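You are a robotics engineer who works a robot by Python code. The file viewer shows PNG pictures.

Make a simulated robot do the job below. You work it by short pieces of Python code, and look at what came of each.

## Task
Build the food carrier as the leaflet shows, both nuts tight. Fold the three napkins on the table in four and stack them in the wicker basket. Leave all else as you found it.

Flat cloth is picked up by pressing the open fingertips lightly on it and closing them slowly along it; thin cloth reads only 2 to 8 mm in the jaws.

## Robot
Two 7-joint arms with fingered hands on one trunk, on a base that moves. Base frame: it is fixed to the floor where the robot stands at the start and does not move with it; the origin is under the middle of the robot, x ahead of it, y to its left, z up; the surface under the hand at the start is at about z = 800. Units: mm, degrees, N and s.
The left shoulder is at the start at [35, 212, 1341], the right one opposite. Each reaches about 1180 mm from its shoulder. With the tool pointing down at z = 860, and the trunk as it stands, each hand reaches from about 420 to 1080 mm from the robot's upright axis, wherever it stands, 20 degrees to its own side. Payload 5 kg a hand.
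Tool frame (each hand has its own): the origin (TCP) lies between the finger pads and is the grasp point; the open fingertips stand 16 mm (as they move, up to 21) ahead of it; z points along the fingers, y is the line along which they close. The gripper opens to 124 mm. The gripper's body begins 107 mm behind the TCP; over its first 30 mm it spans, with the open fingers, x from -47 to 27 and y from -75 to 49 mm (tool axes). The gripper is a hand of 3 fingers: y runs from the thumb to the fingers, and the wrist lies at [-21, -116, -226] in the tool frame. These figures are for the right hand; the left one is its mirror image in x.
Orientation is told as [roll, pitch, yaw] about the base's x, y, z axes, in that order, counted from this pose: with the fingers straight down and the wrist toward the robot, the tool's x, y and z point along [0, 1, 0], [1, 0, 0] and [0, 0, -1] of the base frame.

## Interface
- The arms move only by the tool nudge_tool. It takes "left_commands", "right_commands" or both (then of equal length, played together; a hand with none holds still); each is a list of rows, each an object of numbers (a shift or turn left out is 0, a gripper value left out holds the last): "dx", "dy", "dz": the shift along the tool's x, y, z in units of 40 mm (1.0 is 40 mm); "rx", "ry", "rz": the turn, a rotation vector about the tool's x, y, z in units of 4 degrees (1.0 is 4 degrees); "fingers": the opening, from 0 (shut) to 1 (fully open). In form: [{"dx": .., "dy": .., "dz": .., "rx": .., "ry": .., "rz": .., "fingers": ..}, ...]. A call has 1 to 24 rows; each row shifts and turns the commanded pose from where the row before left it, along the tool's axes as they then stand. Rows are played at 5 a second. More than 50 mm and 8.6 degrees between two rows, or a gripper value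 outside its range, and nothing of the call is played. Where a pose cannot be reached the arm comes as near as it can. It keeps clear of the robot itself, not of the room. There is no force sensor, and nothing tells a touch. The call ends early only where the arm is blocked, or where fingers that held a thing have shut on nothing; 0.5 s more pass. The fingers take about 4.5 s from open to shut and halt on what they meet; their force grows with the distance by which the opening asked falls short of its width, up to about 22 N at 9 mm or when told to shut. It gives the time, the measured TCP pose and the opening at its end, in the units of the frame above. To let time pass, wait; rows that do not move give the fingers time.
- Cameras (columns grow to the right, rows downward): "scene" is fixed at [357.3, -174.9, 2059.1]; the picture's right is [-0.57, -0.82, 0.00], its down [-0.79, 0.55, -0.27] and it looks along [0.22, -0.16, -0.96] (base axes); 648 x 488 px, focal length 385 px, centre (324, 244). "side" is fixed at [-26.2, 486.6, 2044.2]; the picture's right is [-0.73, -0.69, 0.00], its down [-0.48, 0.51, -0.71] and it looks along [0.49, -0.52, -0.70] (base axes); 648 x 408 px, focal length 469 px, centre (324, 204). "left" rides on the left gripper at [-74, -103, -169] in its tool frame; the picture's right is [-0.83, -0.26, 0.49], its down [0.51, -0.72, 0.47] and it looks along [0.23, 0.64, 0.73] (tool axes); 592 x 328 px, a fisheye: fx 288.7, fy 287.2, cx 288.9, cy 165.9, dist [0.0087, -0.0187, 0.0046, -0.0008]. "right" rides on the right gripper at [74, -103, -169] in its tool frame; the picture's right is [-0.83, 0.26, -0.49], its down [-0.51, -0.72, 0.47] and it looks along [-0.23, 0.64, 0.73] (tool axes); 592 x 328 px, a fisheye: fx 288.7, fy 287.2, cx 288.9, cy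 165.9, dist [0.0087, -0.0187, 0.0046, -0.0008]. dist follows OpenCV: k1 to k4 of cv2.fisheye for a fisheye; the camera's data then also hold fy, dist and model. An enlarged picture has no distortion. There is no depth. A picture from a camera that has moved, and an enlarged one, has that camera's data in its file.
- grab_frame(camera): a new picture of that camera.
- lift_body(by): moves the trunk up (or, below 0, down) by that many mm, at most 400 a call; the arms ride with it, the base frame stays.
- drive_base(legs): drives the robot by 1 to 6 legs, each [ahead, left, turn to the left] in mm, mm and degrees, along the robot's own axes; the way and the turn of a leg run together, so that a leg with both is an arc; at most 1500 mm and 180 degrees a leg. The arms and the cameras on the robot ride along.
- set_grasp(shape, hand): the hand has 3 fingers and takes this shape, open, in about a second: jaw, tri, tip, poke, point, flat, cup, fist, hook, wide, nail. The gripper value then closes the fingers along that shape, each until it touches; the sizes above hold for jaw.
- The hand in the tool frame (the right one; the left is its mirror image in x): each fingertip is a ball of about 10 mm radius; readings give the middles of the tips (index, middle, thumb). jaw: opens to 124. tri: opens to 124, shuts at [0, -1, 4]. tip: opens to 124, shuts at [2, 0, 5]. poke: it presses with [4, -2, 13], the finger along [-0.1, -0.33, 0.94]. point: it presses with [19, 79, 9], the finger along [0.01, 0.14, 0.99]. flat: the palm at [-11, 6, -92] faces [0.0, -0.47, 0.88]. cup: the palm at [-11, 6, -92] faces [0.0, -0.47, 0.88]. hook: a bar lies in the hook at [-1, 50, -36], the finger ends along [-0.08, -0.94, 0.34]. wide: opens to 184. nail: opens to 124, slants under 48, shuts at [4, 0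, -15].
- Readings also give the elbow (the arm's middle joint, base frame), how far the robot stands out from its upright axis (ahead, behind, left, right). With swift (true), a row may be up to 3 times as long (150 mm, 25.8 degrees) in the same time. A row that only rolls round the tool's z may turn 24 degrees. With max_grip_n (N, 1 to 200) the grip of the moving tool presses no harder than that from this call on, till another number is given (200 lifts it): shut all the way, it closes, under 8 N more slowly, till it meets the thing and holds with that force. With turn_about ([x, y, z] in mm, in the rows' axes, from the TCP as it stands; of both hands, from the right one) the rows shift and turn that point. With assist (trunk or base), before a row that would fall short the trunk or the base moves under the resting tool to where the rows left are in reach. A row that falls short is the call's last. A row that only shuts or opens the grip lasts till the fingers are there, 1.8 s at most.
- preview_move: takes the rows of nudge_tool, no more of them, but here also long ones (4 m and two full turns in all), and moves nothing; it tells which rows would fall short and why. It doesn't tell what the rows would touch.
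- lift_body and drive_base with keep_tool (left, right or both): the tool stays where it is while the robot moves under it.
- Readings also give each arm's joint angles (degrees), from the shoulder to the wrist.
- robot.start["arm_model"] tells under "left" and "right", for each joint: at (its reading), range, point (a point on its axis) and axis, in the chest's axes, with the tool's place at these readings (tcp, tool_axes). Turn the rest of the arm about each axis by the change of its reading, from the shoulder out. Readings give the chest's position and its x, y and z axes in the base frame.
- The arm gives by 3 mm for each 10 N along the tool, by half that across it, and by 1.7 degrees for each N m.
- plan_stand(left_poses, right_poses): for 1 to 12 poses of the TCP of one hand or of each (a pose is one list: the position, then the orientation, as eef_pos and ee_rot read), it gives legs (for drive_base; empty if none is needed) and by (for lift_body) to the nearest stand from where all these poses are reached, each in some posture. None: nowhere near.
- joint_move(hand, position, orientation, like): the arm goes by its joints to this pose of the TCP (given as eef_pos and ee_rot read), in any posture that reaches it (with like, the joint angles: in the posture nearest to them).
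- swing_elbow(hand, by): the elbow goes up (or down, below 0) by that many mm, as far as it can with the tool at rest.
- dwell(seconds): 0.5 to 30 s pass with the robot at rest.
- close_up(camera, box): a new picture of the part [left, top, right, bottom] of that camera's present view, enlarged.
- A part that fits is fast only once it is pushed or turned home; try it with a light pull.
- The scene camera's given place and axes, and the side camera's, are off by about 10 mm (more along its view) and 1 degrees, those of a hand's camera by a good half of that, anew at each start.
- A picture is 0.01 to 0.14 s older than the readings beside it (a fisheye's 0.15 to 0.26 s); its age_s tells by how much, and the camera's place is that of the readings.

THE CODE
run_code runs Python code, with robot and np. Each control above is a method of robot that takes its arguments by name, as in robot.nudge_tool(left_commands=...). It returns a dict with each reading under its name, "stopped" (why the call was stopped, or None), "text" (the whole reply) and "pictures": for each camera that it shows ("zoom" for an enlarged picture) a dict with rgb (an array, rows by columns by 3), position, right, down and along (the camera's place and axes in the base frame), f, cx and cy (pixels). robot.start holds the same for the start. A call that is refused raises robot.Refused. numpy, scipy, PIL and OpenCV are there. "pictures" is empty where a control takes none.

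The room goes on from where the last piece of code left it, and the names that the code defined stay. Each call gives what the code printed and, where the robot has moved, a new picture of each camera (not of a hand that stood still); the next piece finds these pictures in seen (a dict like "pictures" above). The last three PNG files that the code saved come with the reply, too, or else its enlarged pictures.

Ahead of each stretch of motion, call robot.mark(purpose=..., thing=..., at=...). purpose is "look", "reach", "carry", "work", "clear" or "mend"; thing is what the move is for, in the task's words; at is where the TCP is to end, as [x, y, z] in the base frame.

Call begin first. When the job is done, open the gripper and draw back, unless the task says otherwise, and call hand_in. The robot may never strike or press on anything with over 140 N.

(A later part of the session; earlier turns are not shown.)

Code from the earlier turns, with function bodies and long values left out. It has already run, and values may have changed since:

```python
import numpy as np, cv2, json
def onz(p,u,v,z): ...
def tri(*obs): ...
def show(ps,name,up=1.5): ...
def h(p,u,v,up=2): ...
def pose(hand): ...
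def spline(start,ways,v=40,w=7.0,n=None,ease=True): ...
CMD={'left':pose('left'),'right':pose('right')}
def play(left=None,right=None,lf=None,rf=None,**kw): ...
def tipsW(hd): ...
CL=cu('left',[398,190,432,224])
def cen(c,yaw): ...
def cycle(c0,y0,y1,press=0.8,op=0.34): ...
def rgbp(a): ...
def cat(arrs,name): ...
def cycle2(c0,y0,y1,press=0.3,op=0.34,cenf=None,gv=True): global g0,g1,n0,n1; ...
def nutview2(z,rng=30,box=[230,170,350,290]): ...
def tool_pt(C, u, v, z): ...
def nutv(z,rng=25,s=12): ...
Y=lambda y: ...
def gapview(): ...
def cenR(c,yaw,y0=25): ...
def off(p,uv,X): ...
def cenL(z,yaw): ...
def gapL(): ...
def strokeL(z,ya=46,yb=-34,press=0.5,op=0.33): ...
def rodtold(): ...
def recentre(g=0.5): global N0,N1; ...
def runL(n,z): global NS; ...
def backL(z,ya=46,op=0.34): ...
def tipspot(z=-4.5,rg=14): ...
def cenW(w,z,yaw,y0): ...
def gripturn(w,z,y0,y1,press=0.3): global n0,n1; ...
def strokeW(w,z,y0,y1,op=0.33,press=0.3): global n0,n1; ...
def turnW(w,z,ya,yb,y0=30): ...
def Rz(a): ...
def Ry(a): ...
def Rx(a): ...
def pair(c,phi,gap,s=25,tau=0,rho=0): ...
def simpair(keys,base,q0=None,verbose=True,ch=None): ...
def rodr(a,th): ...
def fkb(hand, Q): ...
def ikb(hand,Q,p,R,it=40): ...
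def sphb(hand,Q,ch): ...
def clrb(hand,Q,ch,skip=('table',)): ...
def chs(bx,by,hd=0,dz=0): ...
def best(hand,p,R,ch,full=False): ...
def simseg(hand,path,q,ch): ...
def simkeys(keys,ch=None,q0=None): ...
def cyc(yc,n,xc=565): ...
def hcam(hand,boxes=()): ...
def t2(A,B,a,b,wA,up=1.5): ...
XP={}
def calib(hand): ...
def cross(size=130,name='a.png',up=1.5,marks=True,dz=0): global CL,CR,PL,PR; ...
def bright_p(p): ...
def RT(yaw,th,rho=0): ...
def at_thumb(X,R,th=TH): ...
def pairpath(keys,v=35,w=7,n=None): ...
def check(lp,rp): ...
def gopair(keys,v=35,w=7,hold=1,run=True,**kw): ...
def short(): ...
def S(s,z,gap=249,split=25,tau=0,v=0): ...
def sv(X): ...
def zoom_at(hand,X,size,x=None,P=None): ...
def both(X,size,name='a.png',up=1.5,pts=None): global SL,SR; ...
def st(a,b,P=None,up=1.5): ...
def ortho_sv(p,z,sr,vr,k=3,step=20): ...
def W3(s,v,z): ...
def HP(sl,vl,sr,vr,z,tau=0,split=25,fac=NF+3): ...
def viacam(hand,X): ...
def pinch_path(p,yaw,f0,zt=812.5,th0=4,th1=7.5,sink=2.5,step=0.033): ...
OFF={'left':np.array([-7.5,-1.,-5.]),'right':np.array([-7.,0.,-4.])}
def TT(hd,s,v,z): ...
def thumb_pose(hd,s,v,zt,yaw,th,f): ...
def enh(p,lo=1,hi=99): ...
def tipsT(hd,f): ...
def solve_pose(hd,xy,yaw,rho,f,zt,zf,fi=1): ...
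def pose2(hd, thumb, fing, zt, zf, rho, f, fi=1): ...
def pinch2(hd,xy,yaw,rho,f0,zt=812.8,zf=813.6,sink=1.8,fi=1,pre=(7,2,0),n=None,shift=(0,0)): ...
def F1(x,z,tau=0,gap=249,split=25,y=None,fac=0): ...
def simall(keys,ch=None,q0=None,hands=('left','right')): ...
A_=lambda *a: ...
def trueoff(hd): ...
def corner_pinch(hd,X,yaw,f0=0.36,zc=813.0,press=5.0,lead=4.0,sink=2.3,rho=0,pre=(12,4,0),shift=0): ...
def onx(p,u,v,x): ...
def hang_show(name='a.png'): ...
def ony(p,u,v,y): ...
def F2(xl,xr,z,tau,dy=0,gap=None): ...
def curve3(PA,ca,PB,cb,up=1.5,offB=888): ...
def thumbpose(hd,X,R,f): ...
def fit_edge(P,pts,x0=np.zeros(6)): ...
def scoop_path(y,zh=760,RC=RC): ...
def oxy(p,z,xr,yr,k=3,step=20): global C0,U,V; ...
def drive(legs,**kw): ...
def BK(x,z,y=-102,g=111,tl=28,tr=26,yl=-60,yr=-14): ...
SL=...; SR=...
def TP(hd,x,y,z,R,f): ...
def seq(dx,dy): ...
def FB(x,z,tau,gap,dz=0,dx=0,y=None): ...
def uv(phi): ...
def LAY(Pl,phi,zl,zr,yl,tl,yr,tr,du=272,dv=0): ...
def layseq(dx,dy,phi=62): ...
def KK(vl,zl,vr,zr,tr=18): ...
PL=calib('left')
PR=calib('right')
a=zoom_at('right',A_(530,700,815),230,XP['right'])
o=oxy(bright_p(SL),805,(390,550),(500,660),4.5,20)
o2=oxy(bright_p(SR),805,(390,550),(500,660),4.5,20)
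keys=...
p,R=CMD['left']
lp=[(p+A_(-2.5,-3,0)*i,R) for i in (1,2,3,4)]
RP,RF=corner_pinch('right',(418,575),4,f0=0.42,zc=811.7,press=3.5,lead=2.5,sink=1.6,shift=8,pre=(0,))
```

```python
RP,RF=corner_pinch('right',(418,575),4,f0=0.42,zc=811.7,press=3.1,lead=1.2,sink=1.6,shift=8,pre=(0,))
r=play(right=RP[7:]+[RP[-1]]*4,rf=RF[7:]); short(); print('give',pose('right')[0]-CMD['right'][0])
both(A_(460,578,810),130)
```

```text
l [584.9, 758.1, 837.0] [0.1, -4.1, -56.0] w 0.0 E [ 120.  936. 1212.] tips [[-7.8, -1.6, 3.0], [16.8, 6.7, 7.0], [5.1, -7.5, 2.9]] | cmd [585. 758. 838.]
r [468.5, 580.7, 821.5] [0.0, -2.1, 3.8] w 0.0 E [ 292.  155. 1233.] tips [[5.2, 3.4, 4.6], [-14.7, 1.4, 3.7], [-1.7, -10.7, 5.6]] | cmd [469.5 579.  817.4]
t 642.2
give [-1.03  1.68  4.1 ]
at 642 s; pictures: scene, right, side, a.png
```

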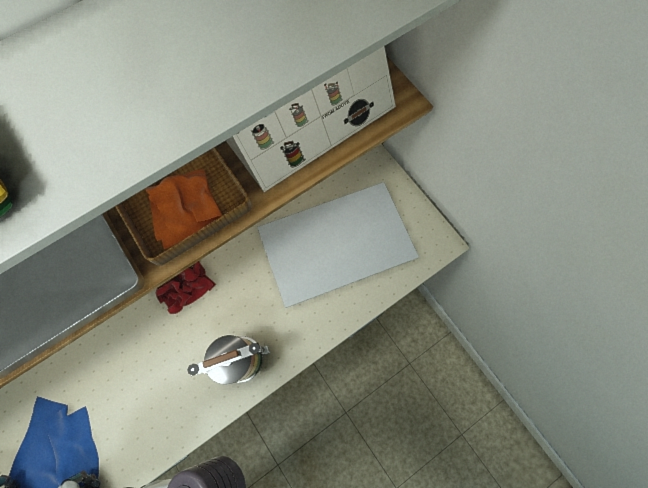

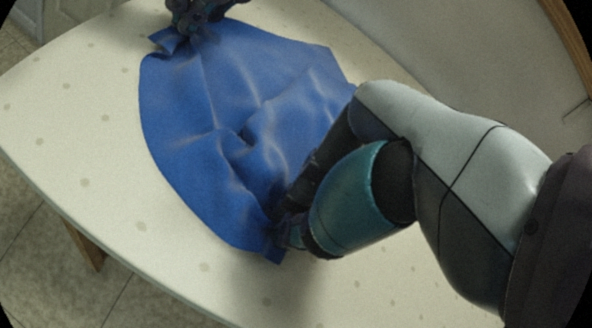

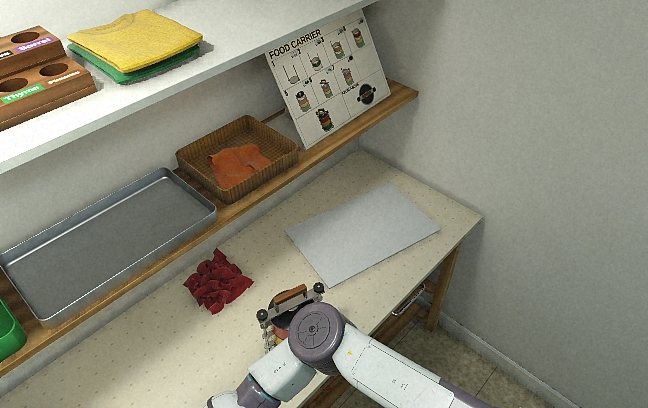

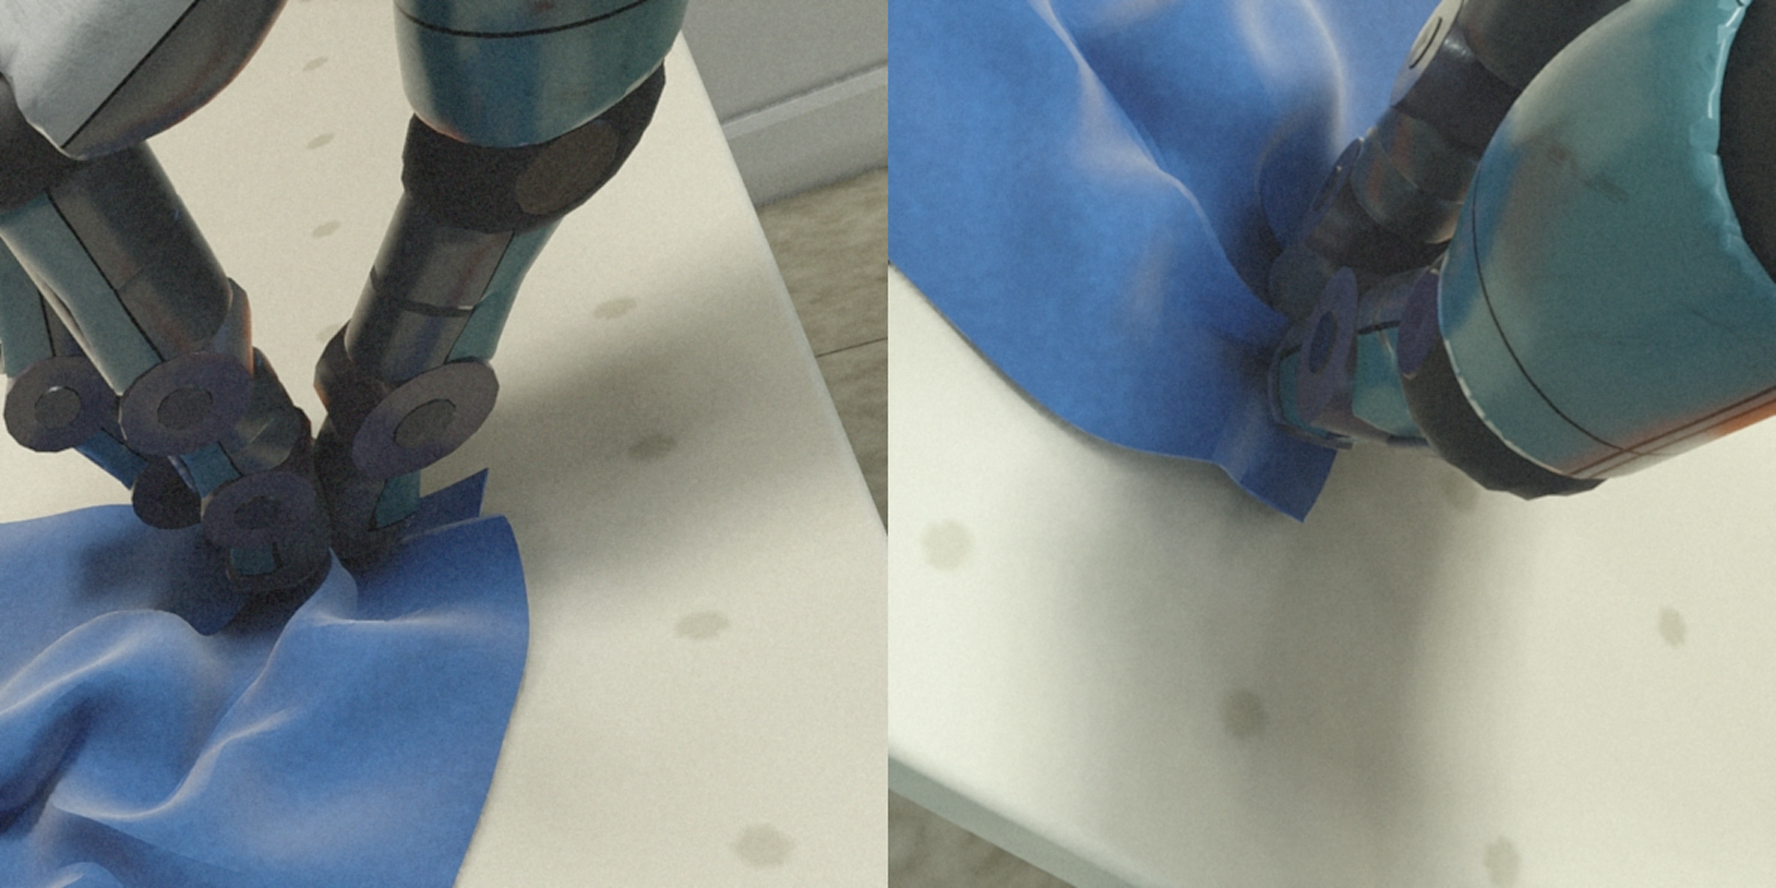

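```python
robot.mark(purpose="work",thing="blue napkin: lift it by two corners to hang flat",at=[465,575,850])
p,R=CMD['right']; pl,Rl=CMD['left']
r=play(right=[(p+A_(0,0,10),R),(p+A_(0,-2,20),R),(p+A_(-1,-5,32),R)],left=[(pl+A_(0,0,4),Rl),(pl+A_(-2,0,8),Rl),(pl+A_(-5,0,14),Rl)]); short(); print(r['stopped'])
both(A_(460,578,825),140)
```

```text
l [579.8, 757.0, 851.0] [0.1, -4.1, -56.0] w 0.0 E [ 113.  944. 1221.] tips [[-7.8, -1.6, 3.0], [16.8, 6.7, 7.0], [5.1, -7.5, 2.9]] | cmd [580. 758. 852.]
r [468.2, 573.1, 850.3] [-0.2, -2.1, 3.9] w 0.0 E [ 297.  144. 1256.] tips [[4.9, 1.6, 3.7], [-14.7, 1.4, 3.7], [-1.7, -10.7, 5.6]] | cmd [468.5 574.  849.4]
t 643.9
None
at 644 s; pictures: scene, right, left, side, a.png
```

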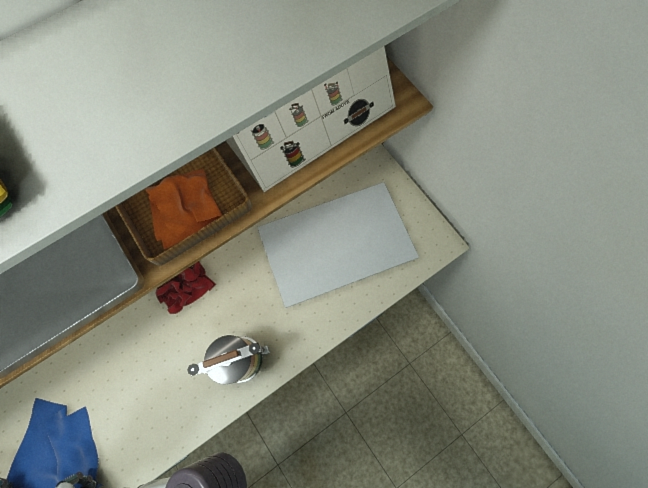

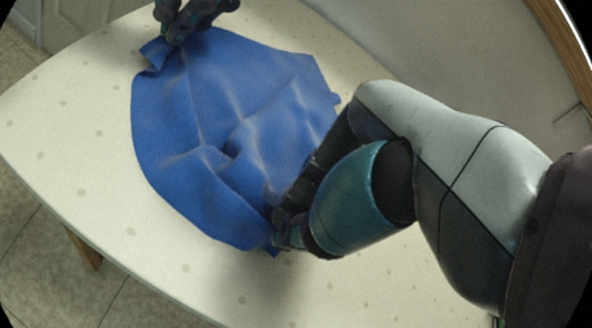

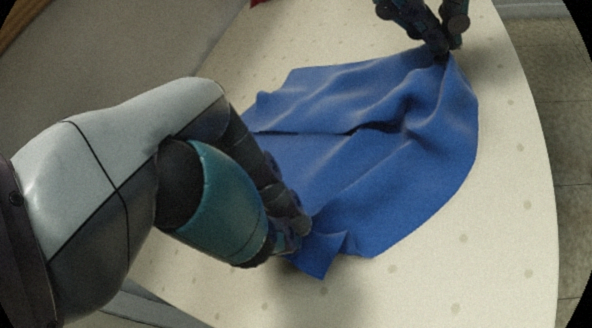

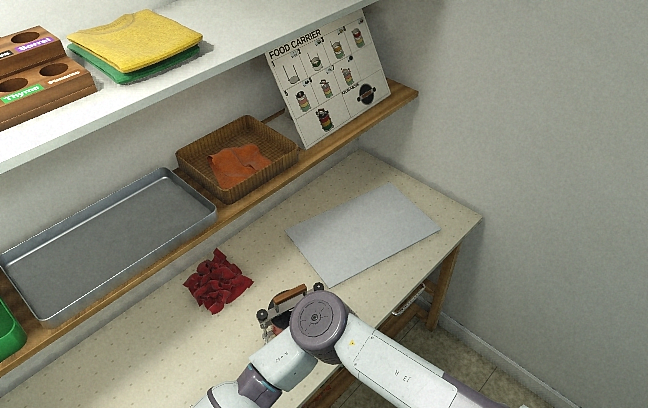

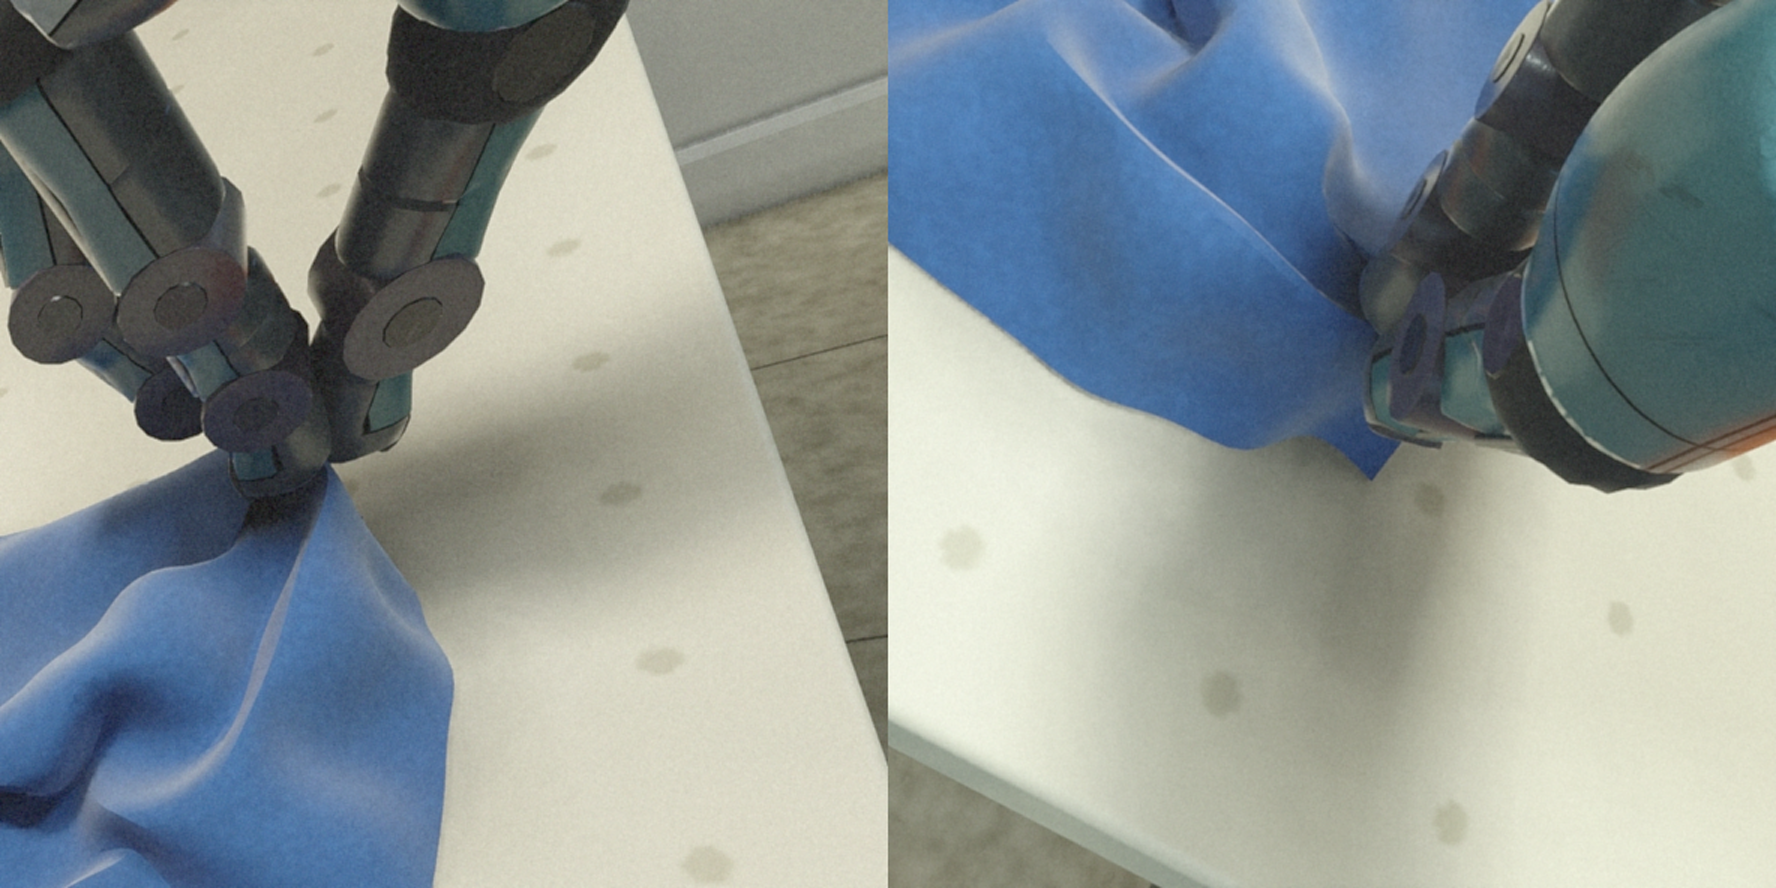

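```python
robot.mark(purpose="work",thing="blue napkin: lift it by two corners to hang flat",at=[350,572,1118])
k1=pair([505,655,930],-24,228,28,5); k2=pair([450,620,1050],-10,240,26,5)
gopair([k1,k2,F1(352,1118,5,gap=244)],v=30,w=5,hold=4)
cross(160)
show([bright_p(PL),bright_p(PR)],'b.png',1.5)
```

```text
rows 14
L err   0 clr  157 shelf   @0/14 mg  13 j4 q [107, 85, -93, 131, 70, -51, 27] E [-97, 1054, 1343]
R err   0 clr  230 handle  @0/14 mg  16 j4 q [120, 29, -106, 128, 52, -68, 84] E [247, -48, 1442]
l [350.8, 694.1, 1116.6] [2.0, -4.5, -24.9] w 0.0 E [ -98. 1054. 1340.] tips [[-7.8, -1.6, 3.0], [16.8, 6.7, 7.0], [5.1, -7.5, 2.9]] | cmd [ 352.  694. 1118.]
r [351.7, 450.5, 1118.7] [-2.2, -4.3, 25.0] w 0.0 E [ 248.  -47. 1441.] tips [[5.9, 0.6, 3.8], [-14.7, 1.4, 3.7], [-3.1, -12.0, 5.3]] | cmd [ 352.  450. 1118.]
t 648.0
left pnp [ 0.3  1.6 -3.1  0.3  0.4 -0.2] 5 0.35
right pnp [-3.3 -2.5  3.7 -1.   0.9  0.3] 20 0.37
at 649 s; pictures: scene, right, left, side, a.png, b.png
```

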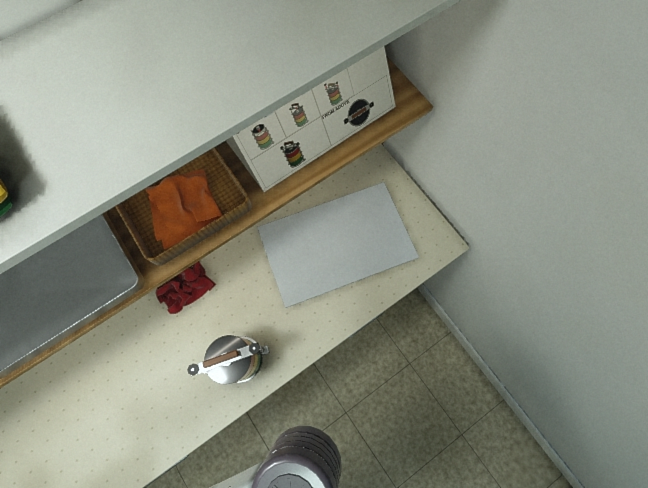

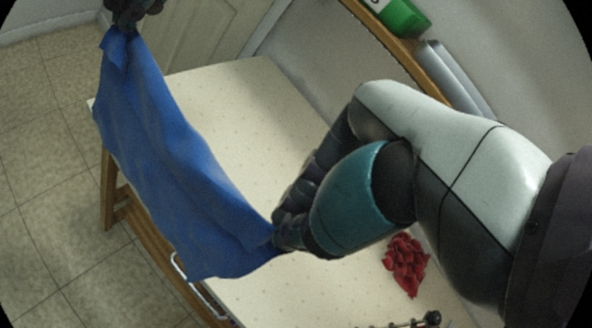

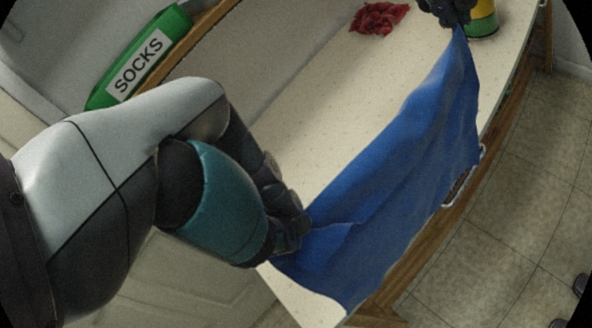

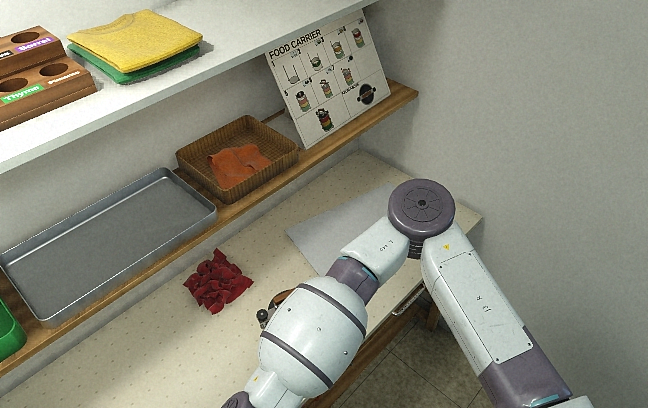

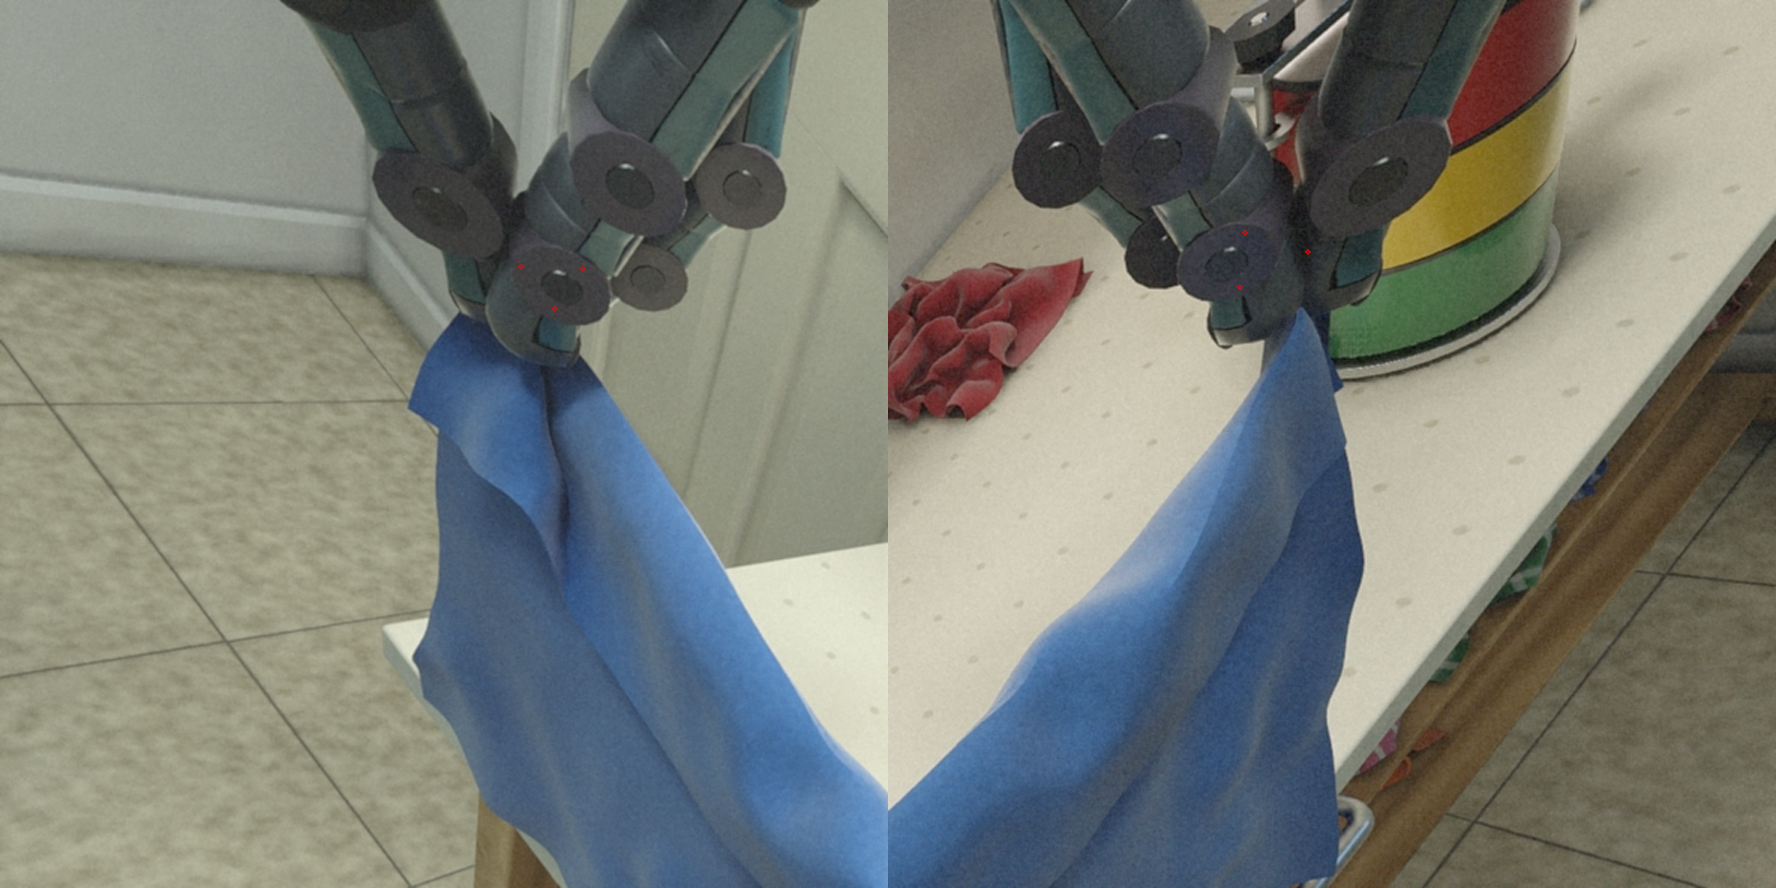

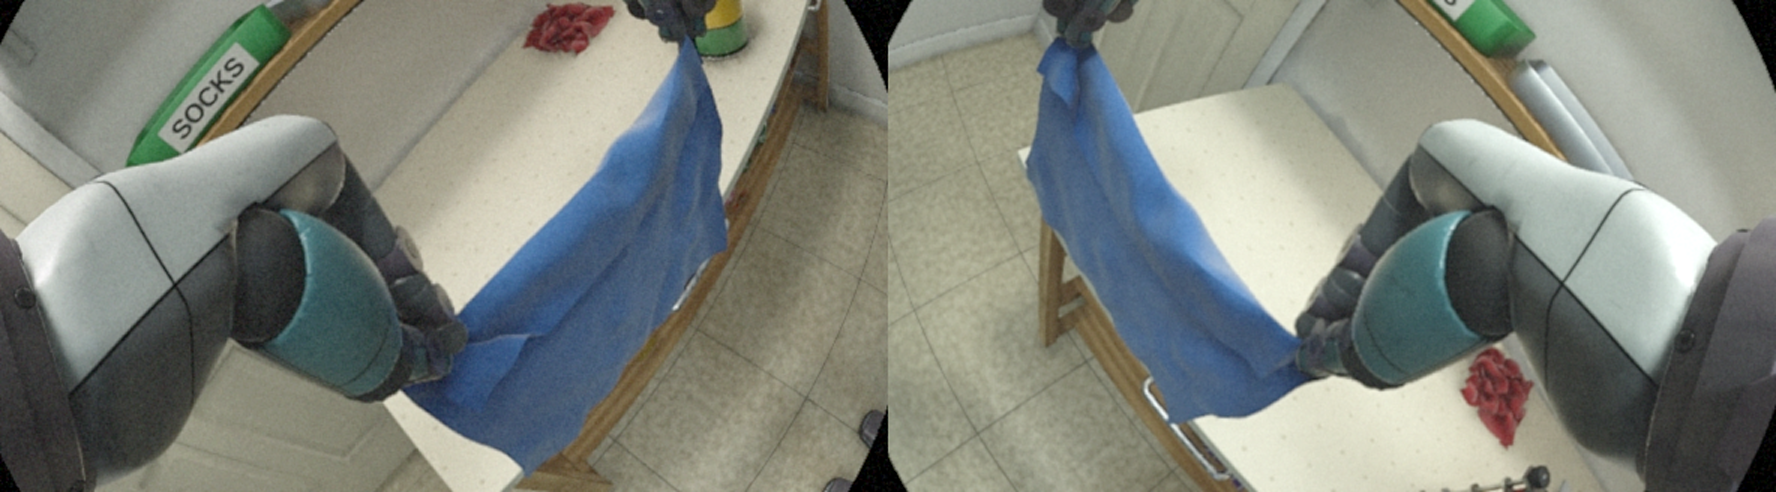

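```python
def t2(a,b): 
    X,e=tri((PL,a[0]/1.5,a[1]/1.5),(PR,(b[0]-888)/1.5,b[1]/1.5)); print(X.round(1),e); return X
Pl=pose('left')[0]+trueoff('left'); Pr=pose('right')[0]+trueoff('right'); print(Pl,Pr)
Cc=t2((526,477),(1028,172)); Bc=t2((726,250),(1171,424))
Dd=tri((PL,477/1.5,410/1.5),h(CL,409,406,1.5)); print('D',Dd)
Aa=tri((PR,(1256-888)/1.5,374/1.5),h(CR,1347-888,440,1.5)); print('A',Aa)
print(np.linalg.norm(Cc-Bc))
both(A_(345,572,850),380)
```

```text
[ 344.55  694.42 1112.99] [ 349.37  448.34 1114.87]
[348.2 760.7 871. ] [4.8, 4.8]
[333.9 448.1 837.3] [7.3, 7.3]
D (array([ 326.47,  711.73, 1063.62]), [0.6, 0.6])
A (array([ 330.17,  450.93, 1066.89]), [0.1, 0.1])
314.6960187861903
at 649 s; pictures: a.png
```

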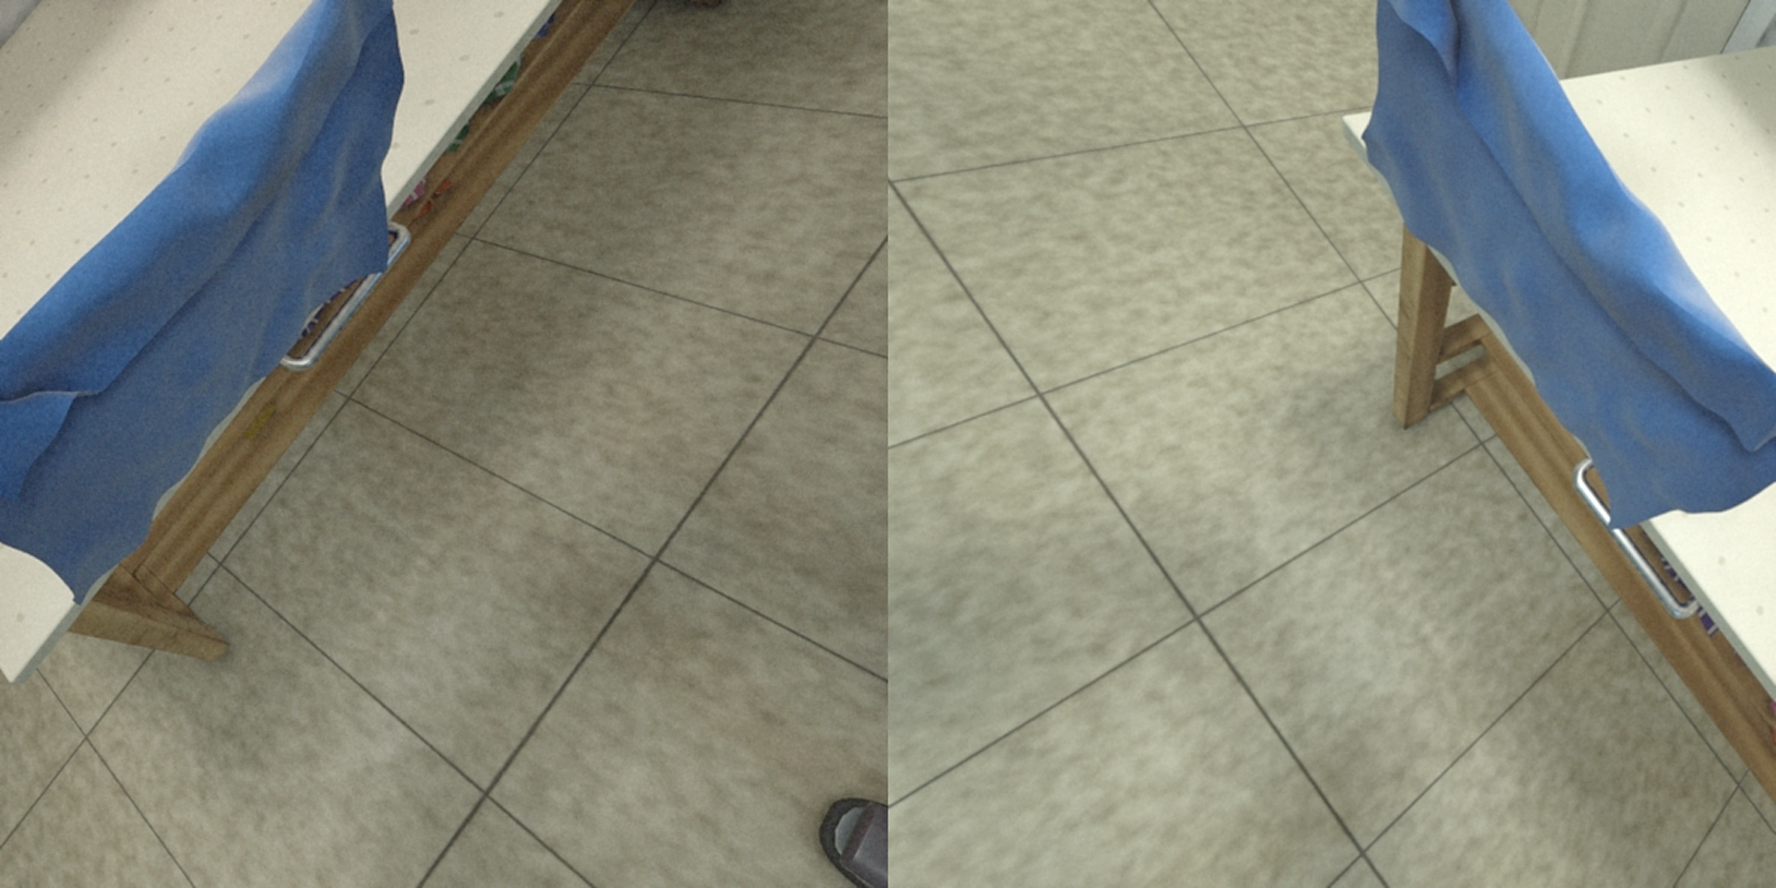

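```python
Bc=st((387,268),(1611,528)); st((75,603),(1364,135)); Cc=st((75,603),(1368,162)); st((384,180),(1727,511))
a=zoom_at('right',A_(345,740,880),180,XP['right']); b=zoom_at('left',A_(345,740,880),180,XP['left']); show([bright_p(b),bright_p(a)],'a.png',1.5)
```

```text
[337.5 449.8 842.3] sv [-121.3 -155.9  842.3] [1.5, 1.5]
[344.  754.9 900.3] sv [-193.9  140.5  900.3] [2.8, 2.8]
[354.  763.6 859.4] sv [-186.6  151.5  859.4] [1.3, 1.3]
[370.  412.2 895.7] sv [ -80.2 -183.8  895.7] [15.6, 15.6]
at 649 s; pictures: a.png
```

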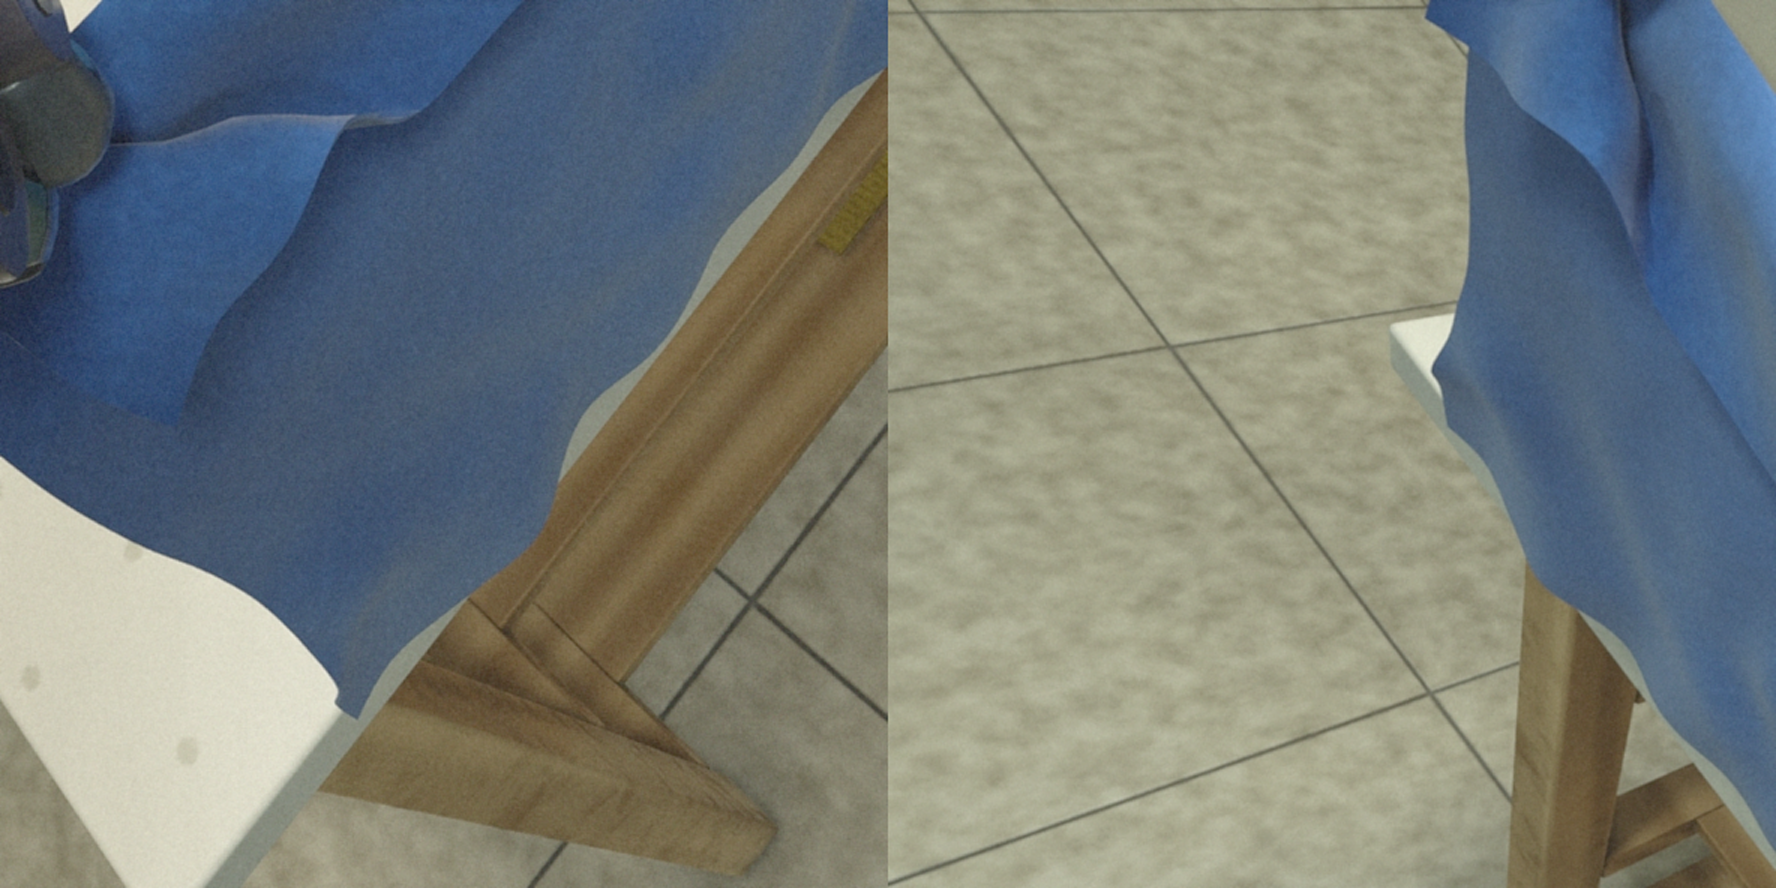

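```python
yc=584
robot.mark(purpose="work",thing="blue napkin: first fold",at=[397,584,827])
gopair([FB(350,1098,5,278,3)],v=12,w=5,hold=3)
cross(160)
show([bright_p(PL),bright_p(PR)],'b.png',1.5)
both(A_(345,584,850),380,name='c.png')
```

```text
rows 4
L err   0 clr  334 shelf   @2/4 mg  13 j4 q [102, 88, -91, 129, 71, -48, 23] E [-119, 1057, 1338]
R err   0 clr  334 shelf   @1/4 mg  15 j4 q [118, 30, -107, 129, 49, -68, 85] E [249, -52, 1429]
l [348.9, 722.7, 1097.2] [2.0, -4.5, -24.9] w 0.0 E [-120. 1057. 1338.] tips [[-9.1, 5.3, 4.6], [15.7, 6.4, 5.6], [3.8, -6.7, 3.4]] | cmd [ 350.  723. 1098.]
r [349.3, 445.5, 1101.8] [-2.2, -4.3, 25.0] w 0.0 E [ 249.  -50. 1432.] tips [[5.9, 0.6, 3.8], [-14.7, 1.4, 3.7], [-3.1, -12.0, 5.3]] | cmd [ 350.  445. 1101.]
t 650.7
left pnp [ 1.7 -0.5 -0.1  0.5  0.7 -0.1] 37 0.28
right pnp [-4.2 -2.5  3.5 -1.   0.9  0.3] 46 0.4
at 656 s; pictures: scene, right, left, side, a.png, b.png, c.png
```

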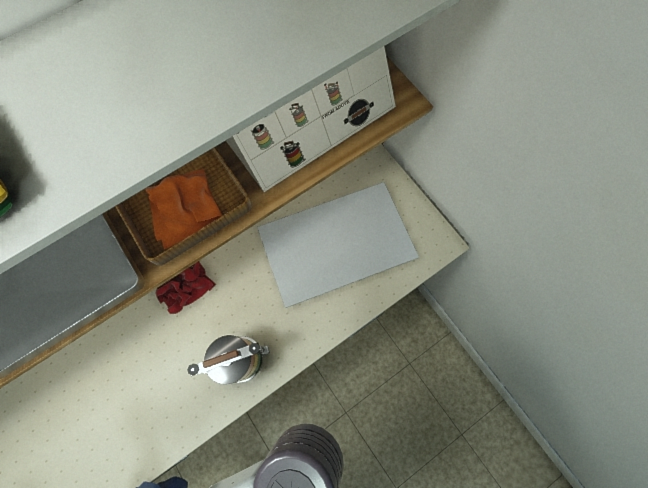

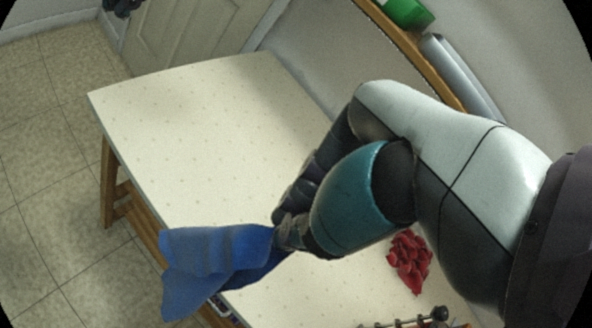

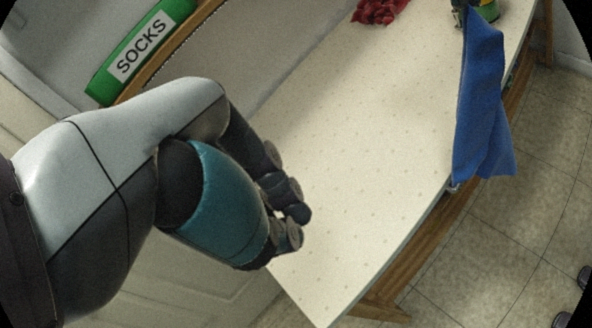

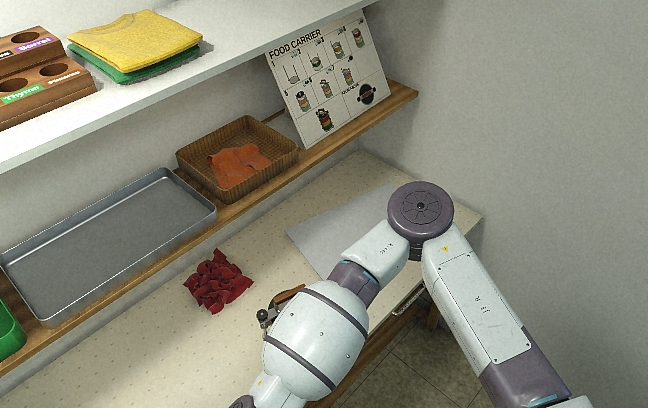

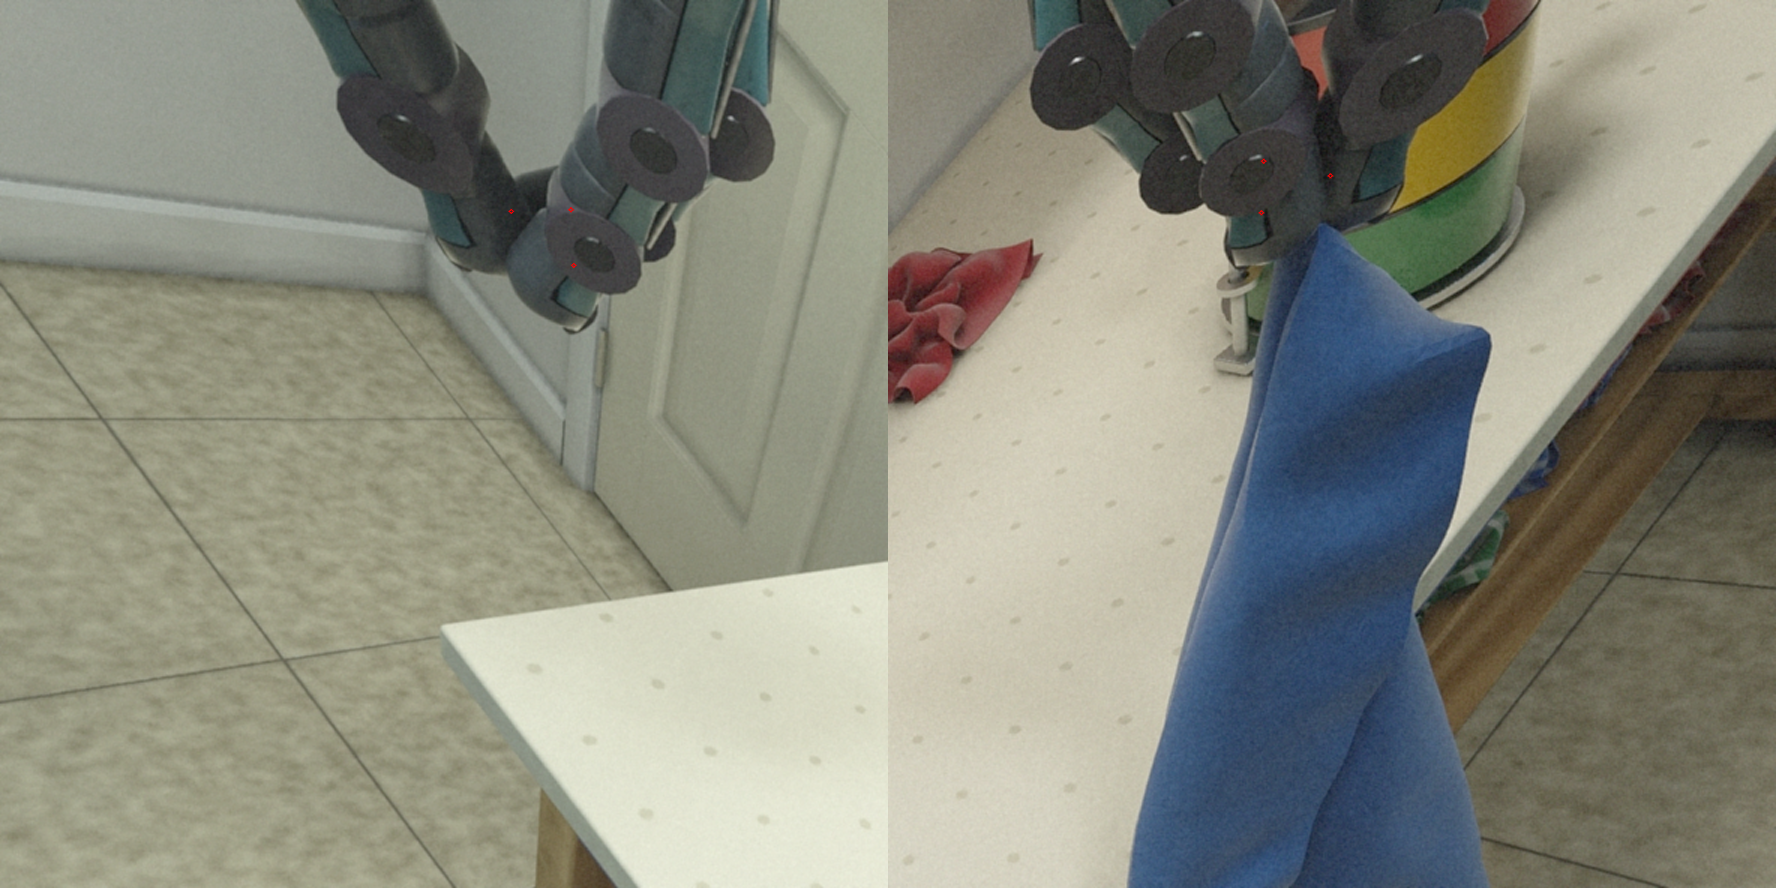

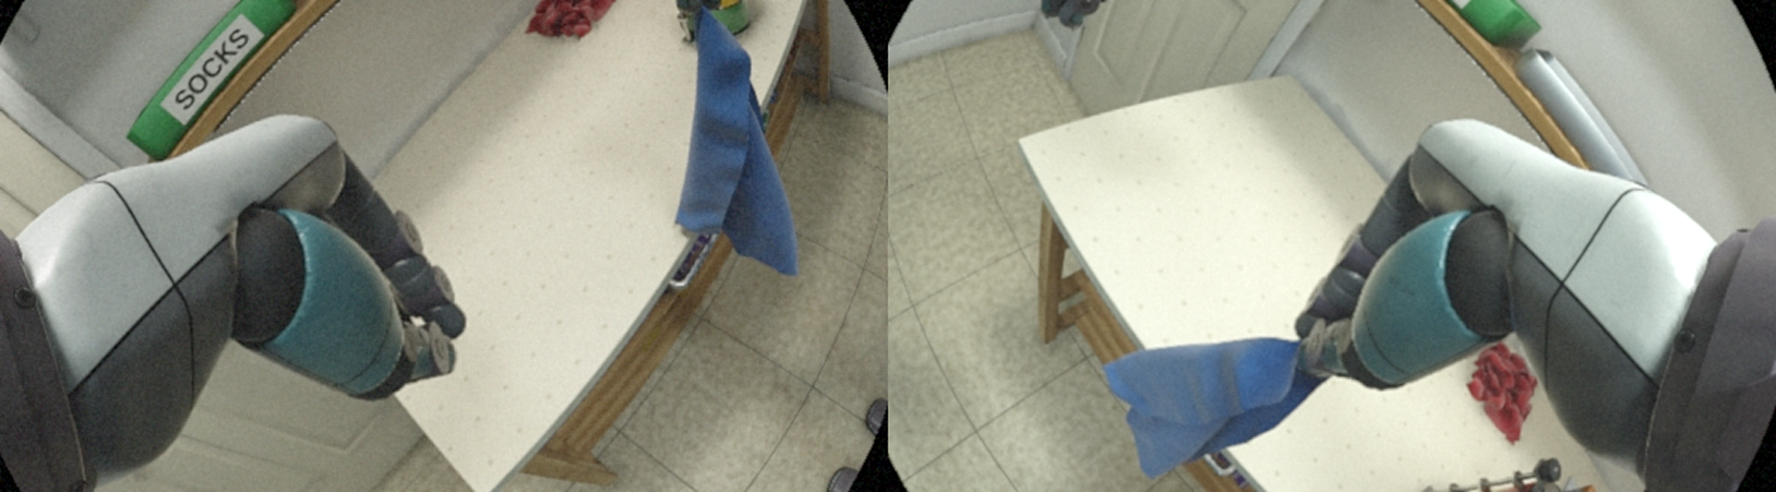

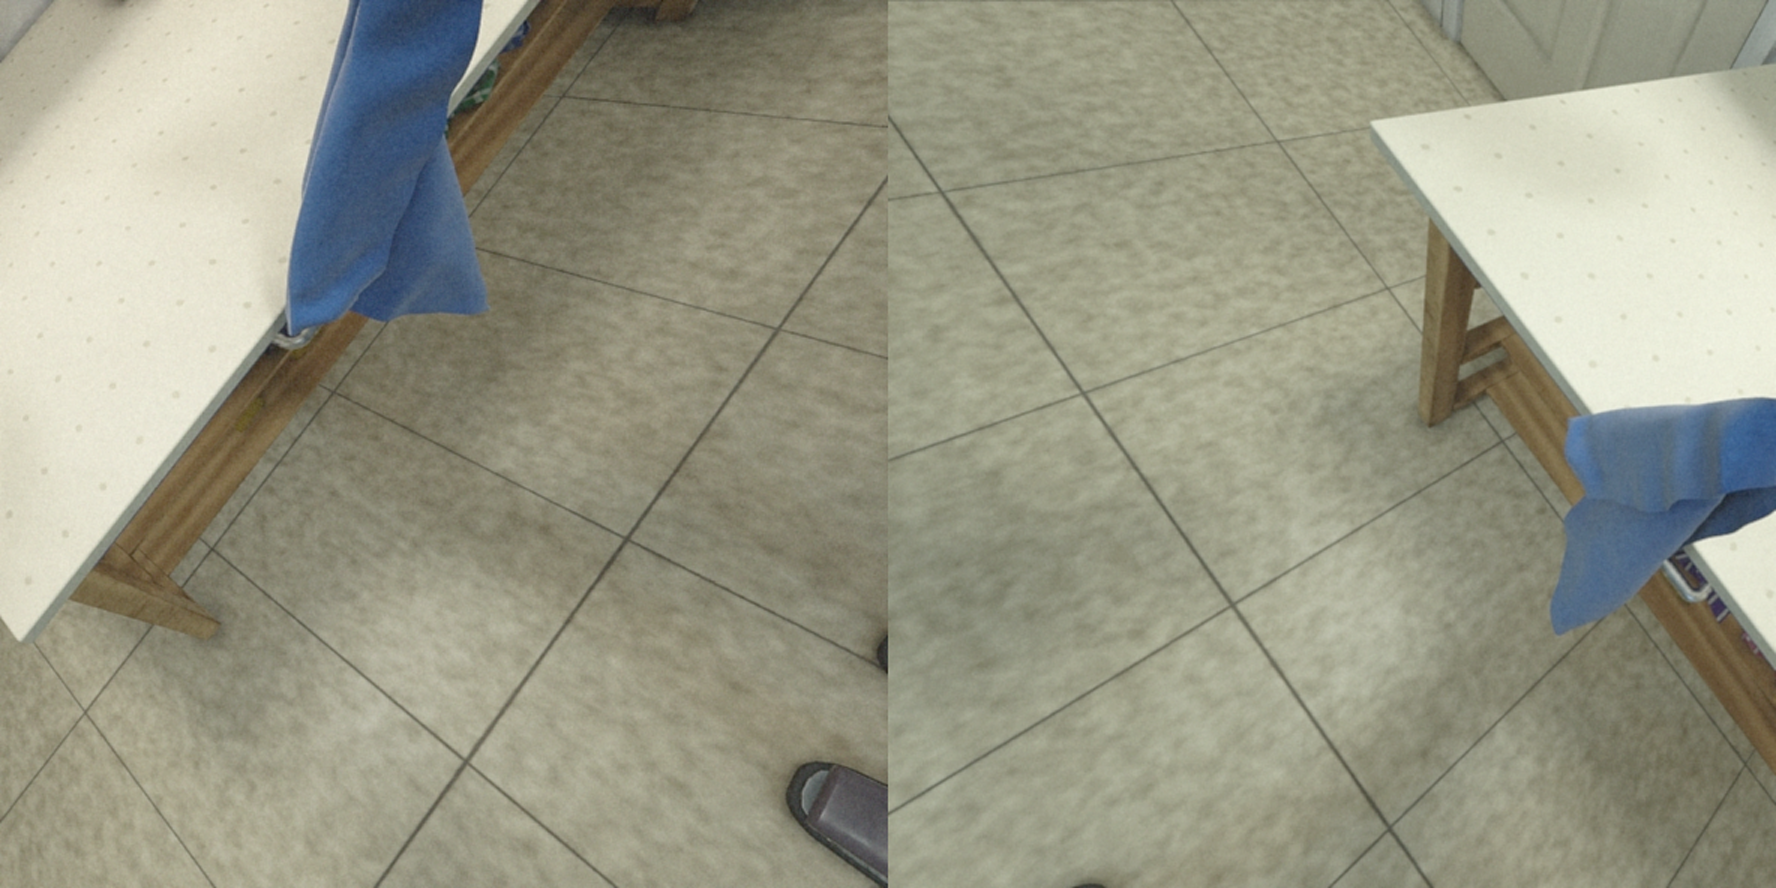

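```python
robot.mark(purpose="mend",thing="blue napkin: bring it back over the table",at=[480,470,1240])
rp=spline(CMD['right'],[((362,447,1170),RT(25,6)),((400,455,1232),RT(25,8)),((480,470,1240),RT(25,8))],v=22,w=5)
lp=spline(CMD['left'],[((400,740,1090),RT(-35,10))],n=len(rp))
if check(lp,rp):
    r=play(left=lp+[lp[-1]]*3,right=rp+[rp[-1]]*3,lf=0.5); short(); print(r['stopped'])
PL=calib('left'); PR=calib('right'); show([bright_p(PL),bright_p(PR)],'b.png',1.5)
```

```text
L err   0 clr  289 shelf   @11/12 mg  15 j4 q [100, 86, -91, 118, 89, -38, -3] E [-102, 1054, 1335]
R err   0 clr  251 tray    @11/12 mg  15 j4 q [125, 28, -100, 110, 65, -61, 68] E [240, -37, 1486]
l [399.3, 739.7, 1088.6] [0.0, -9.9, -35.0] w 60.5 E [-102. 1055. 1334.] tips [[-7.5, 40.7, 4.4], [15.9, 39.4, 4.6], [1.1, -42.1, 3.0]] | cmd [ 400.  740. 1090.]
r [479.4, 470.7, 1240.2] [-0.4, -8.1, 24.9] w 0.0 E [ 240.  -35. 1487.] tips [[6.4, 0.0, 3.9], [-14.7, 1.4, 3.7], [-3.1, -12.0, 5.3]] | cmd [ 480.  470. 1240.]
t 659.6
None
left pnp [ 1.4  0.5 -2.9  0.3  0.6 -0.3] 37 0.36
right pnp [-3.  -2.6  2.6 -1.   0.9  0.3] 50 0.45
at 662 s; pictures: scene, right, left, side, b.png
```

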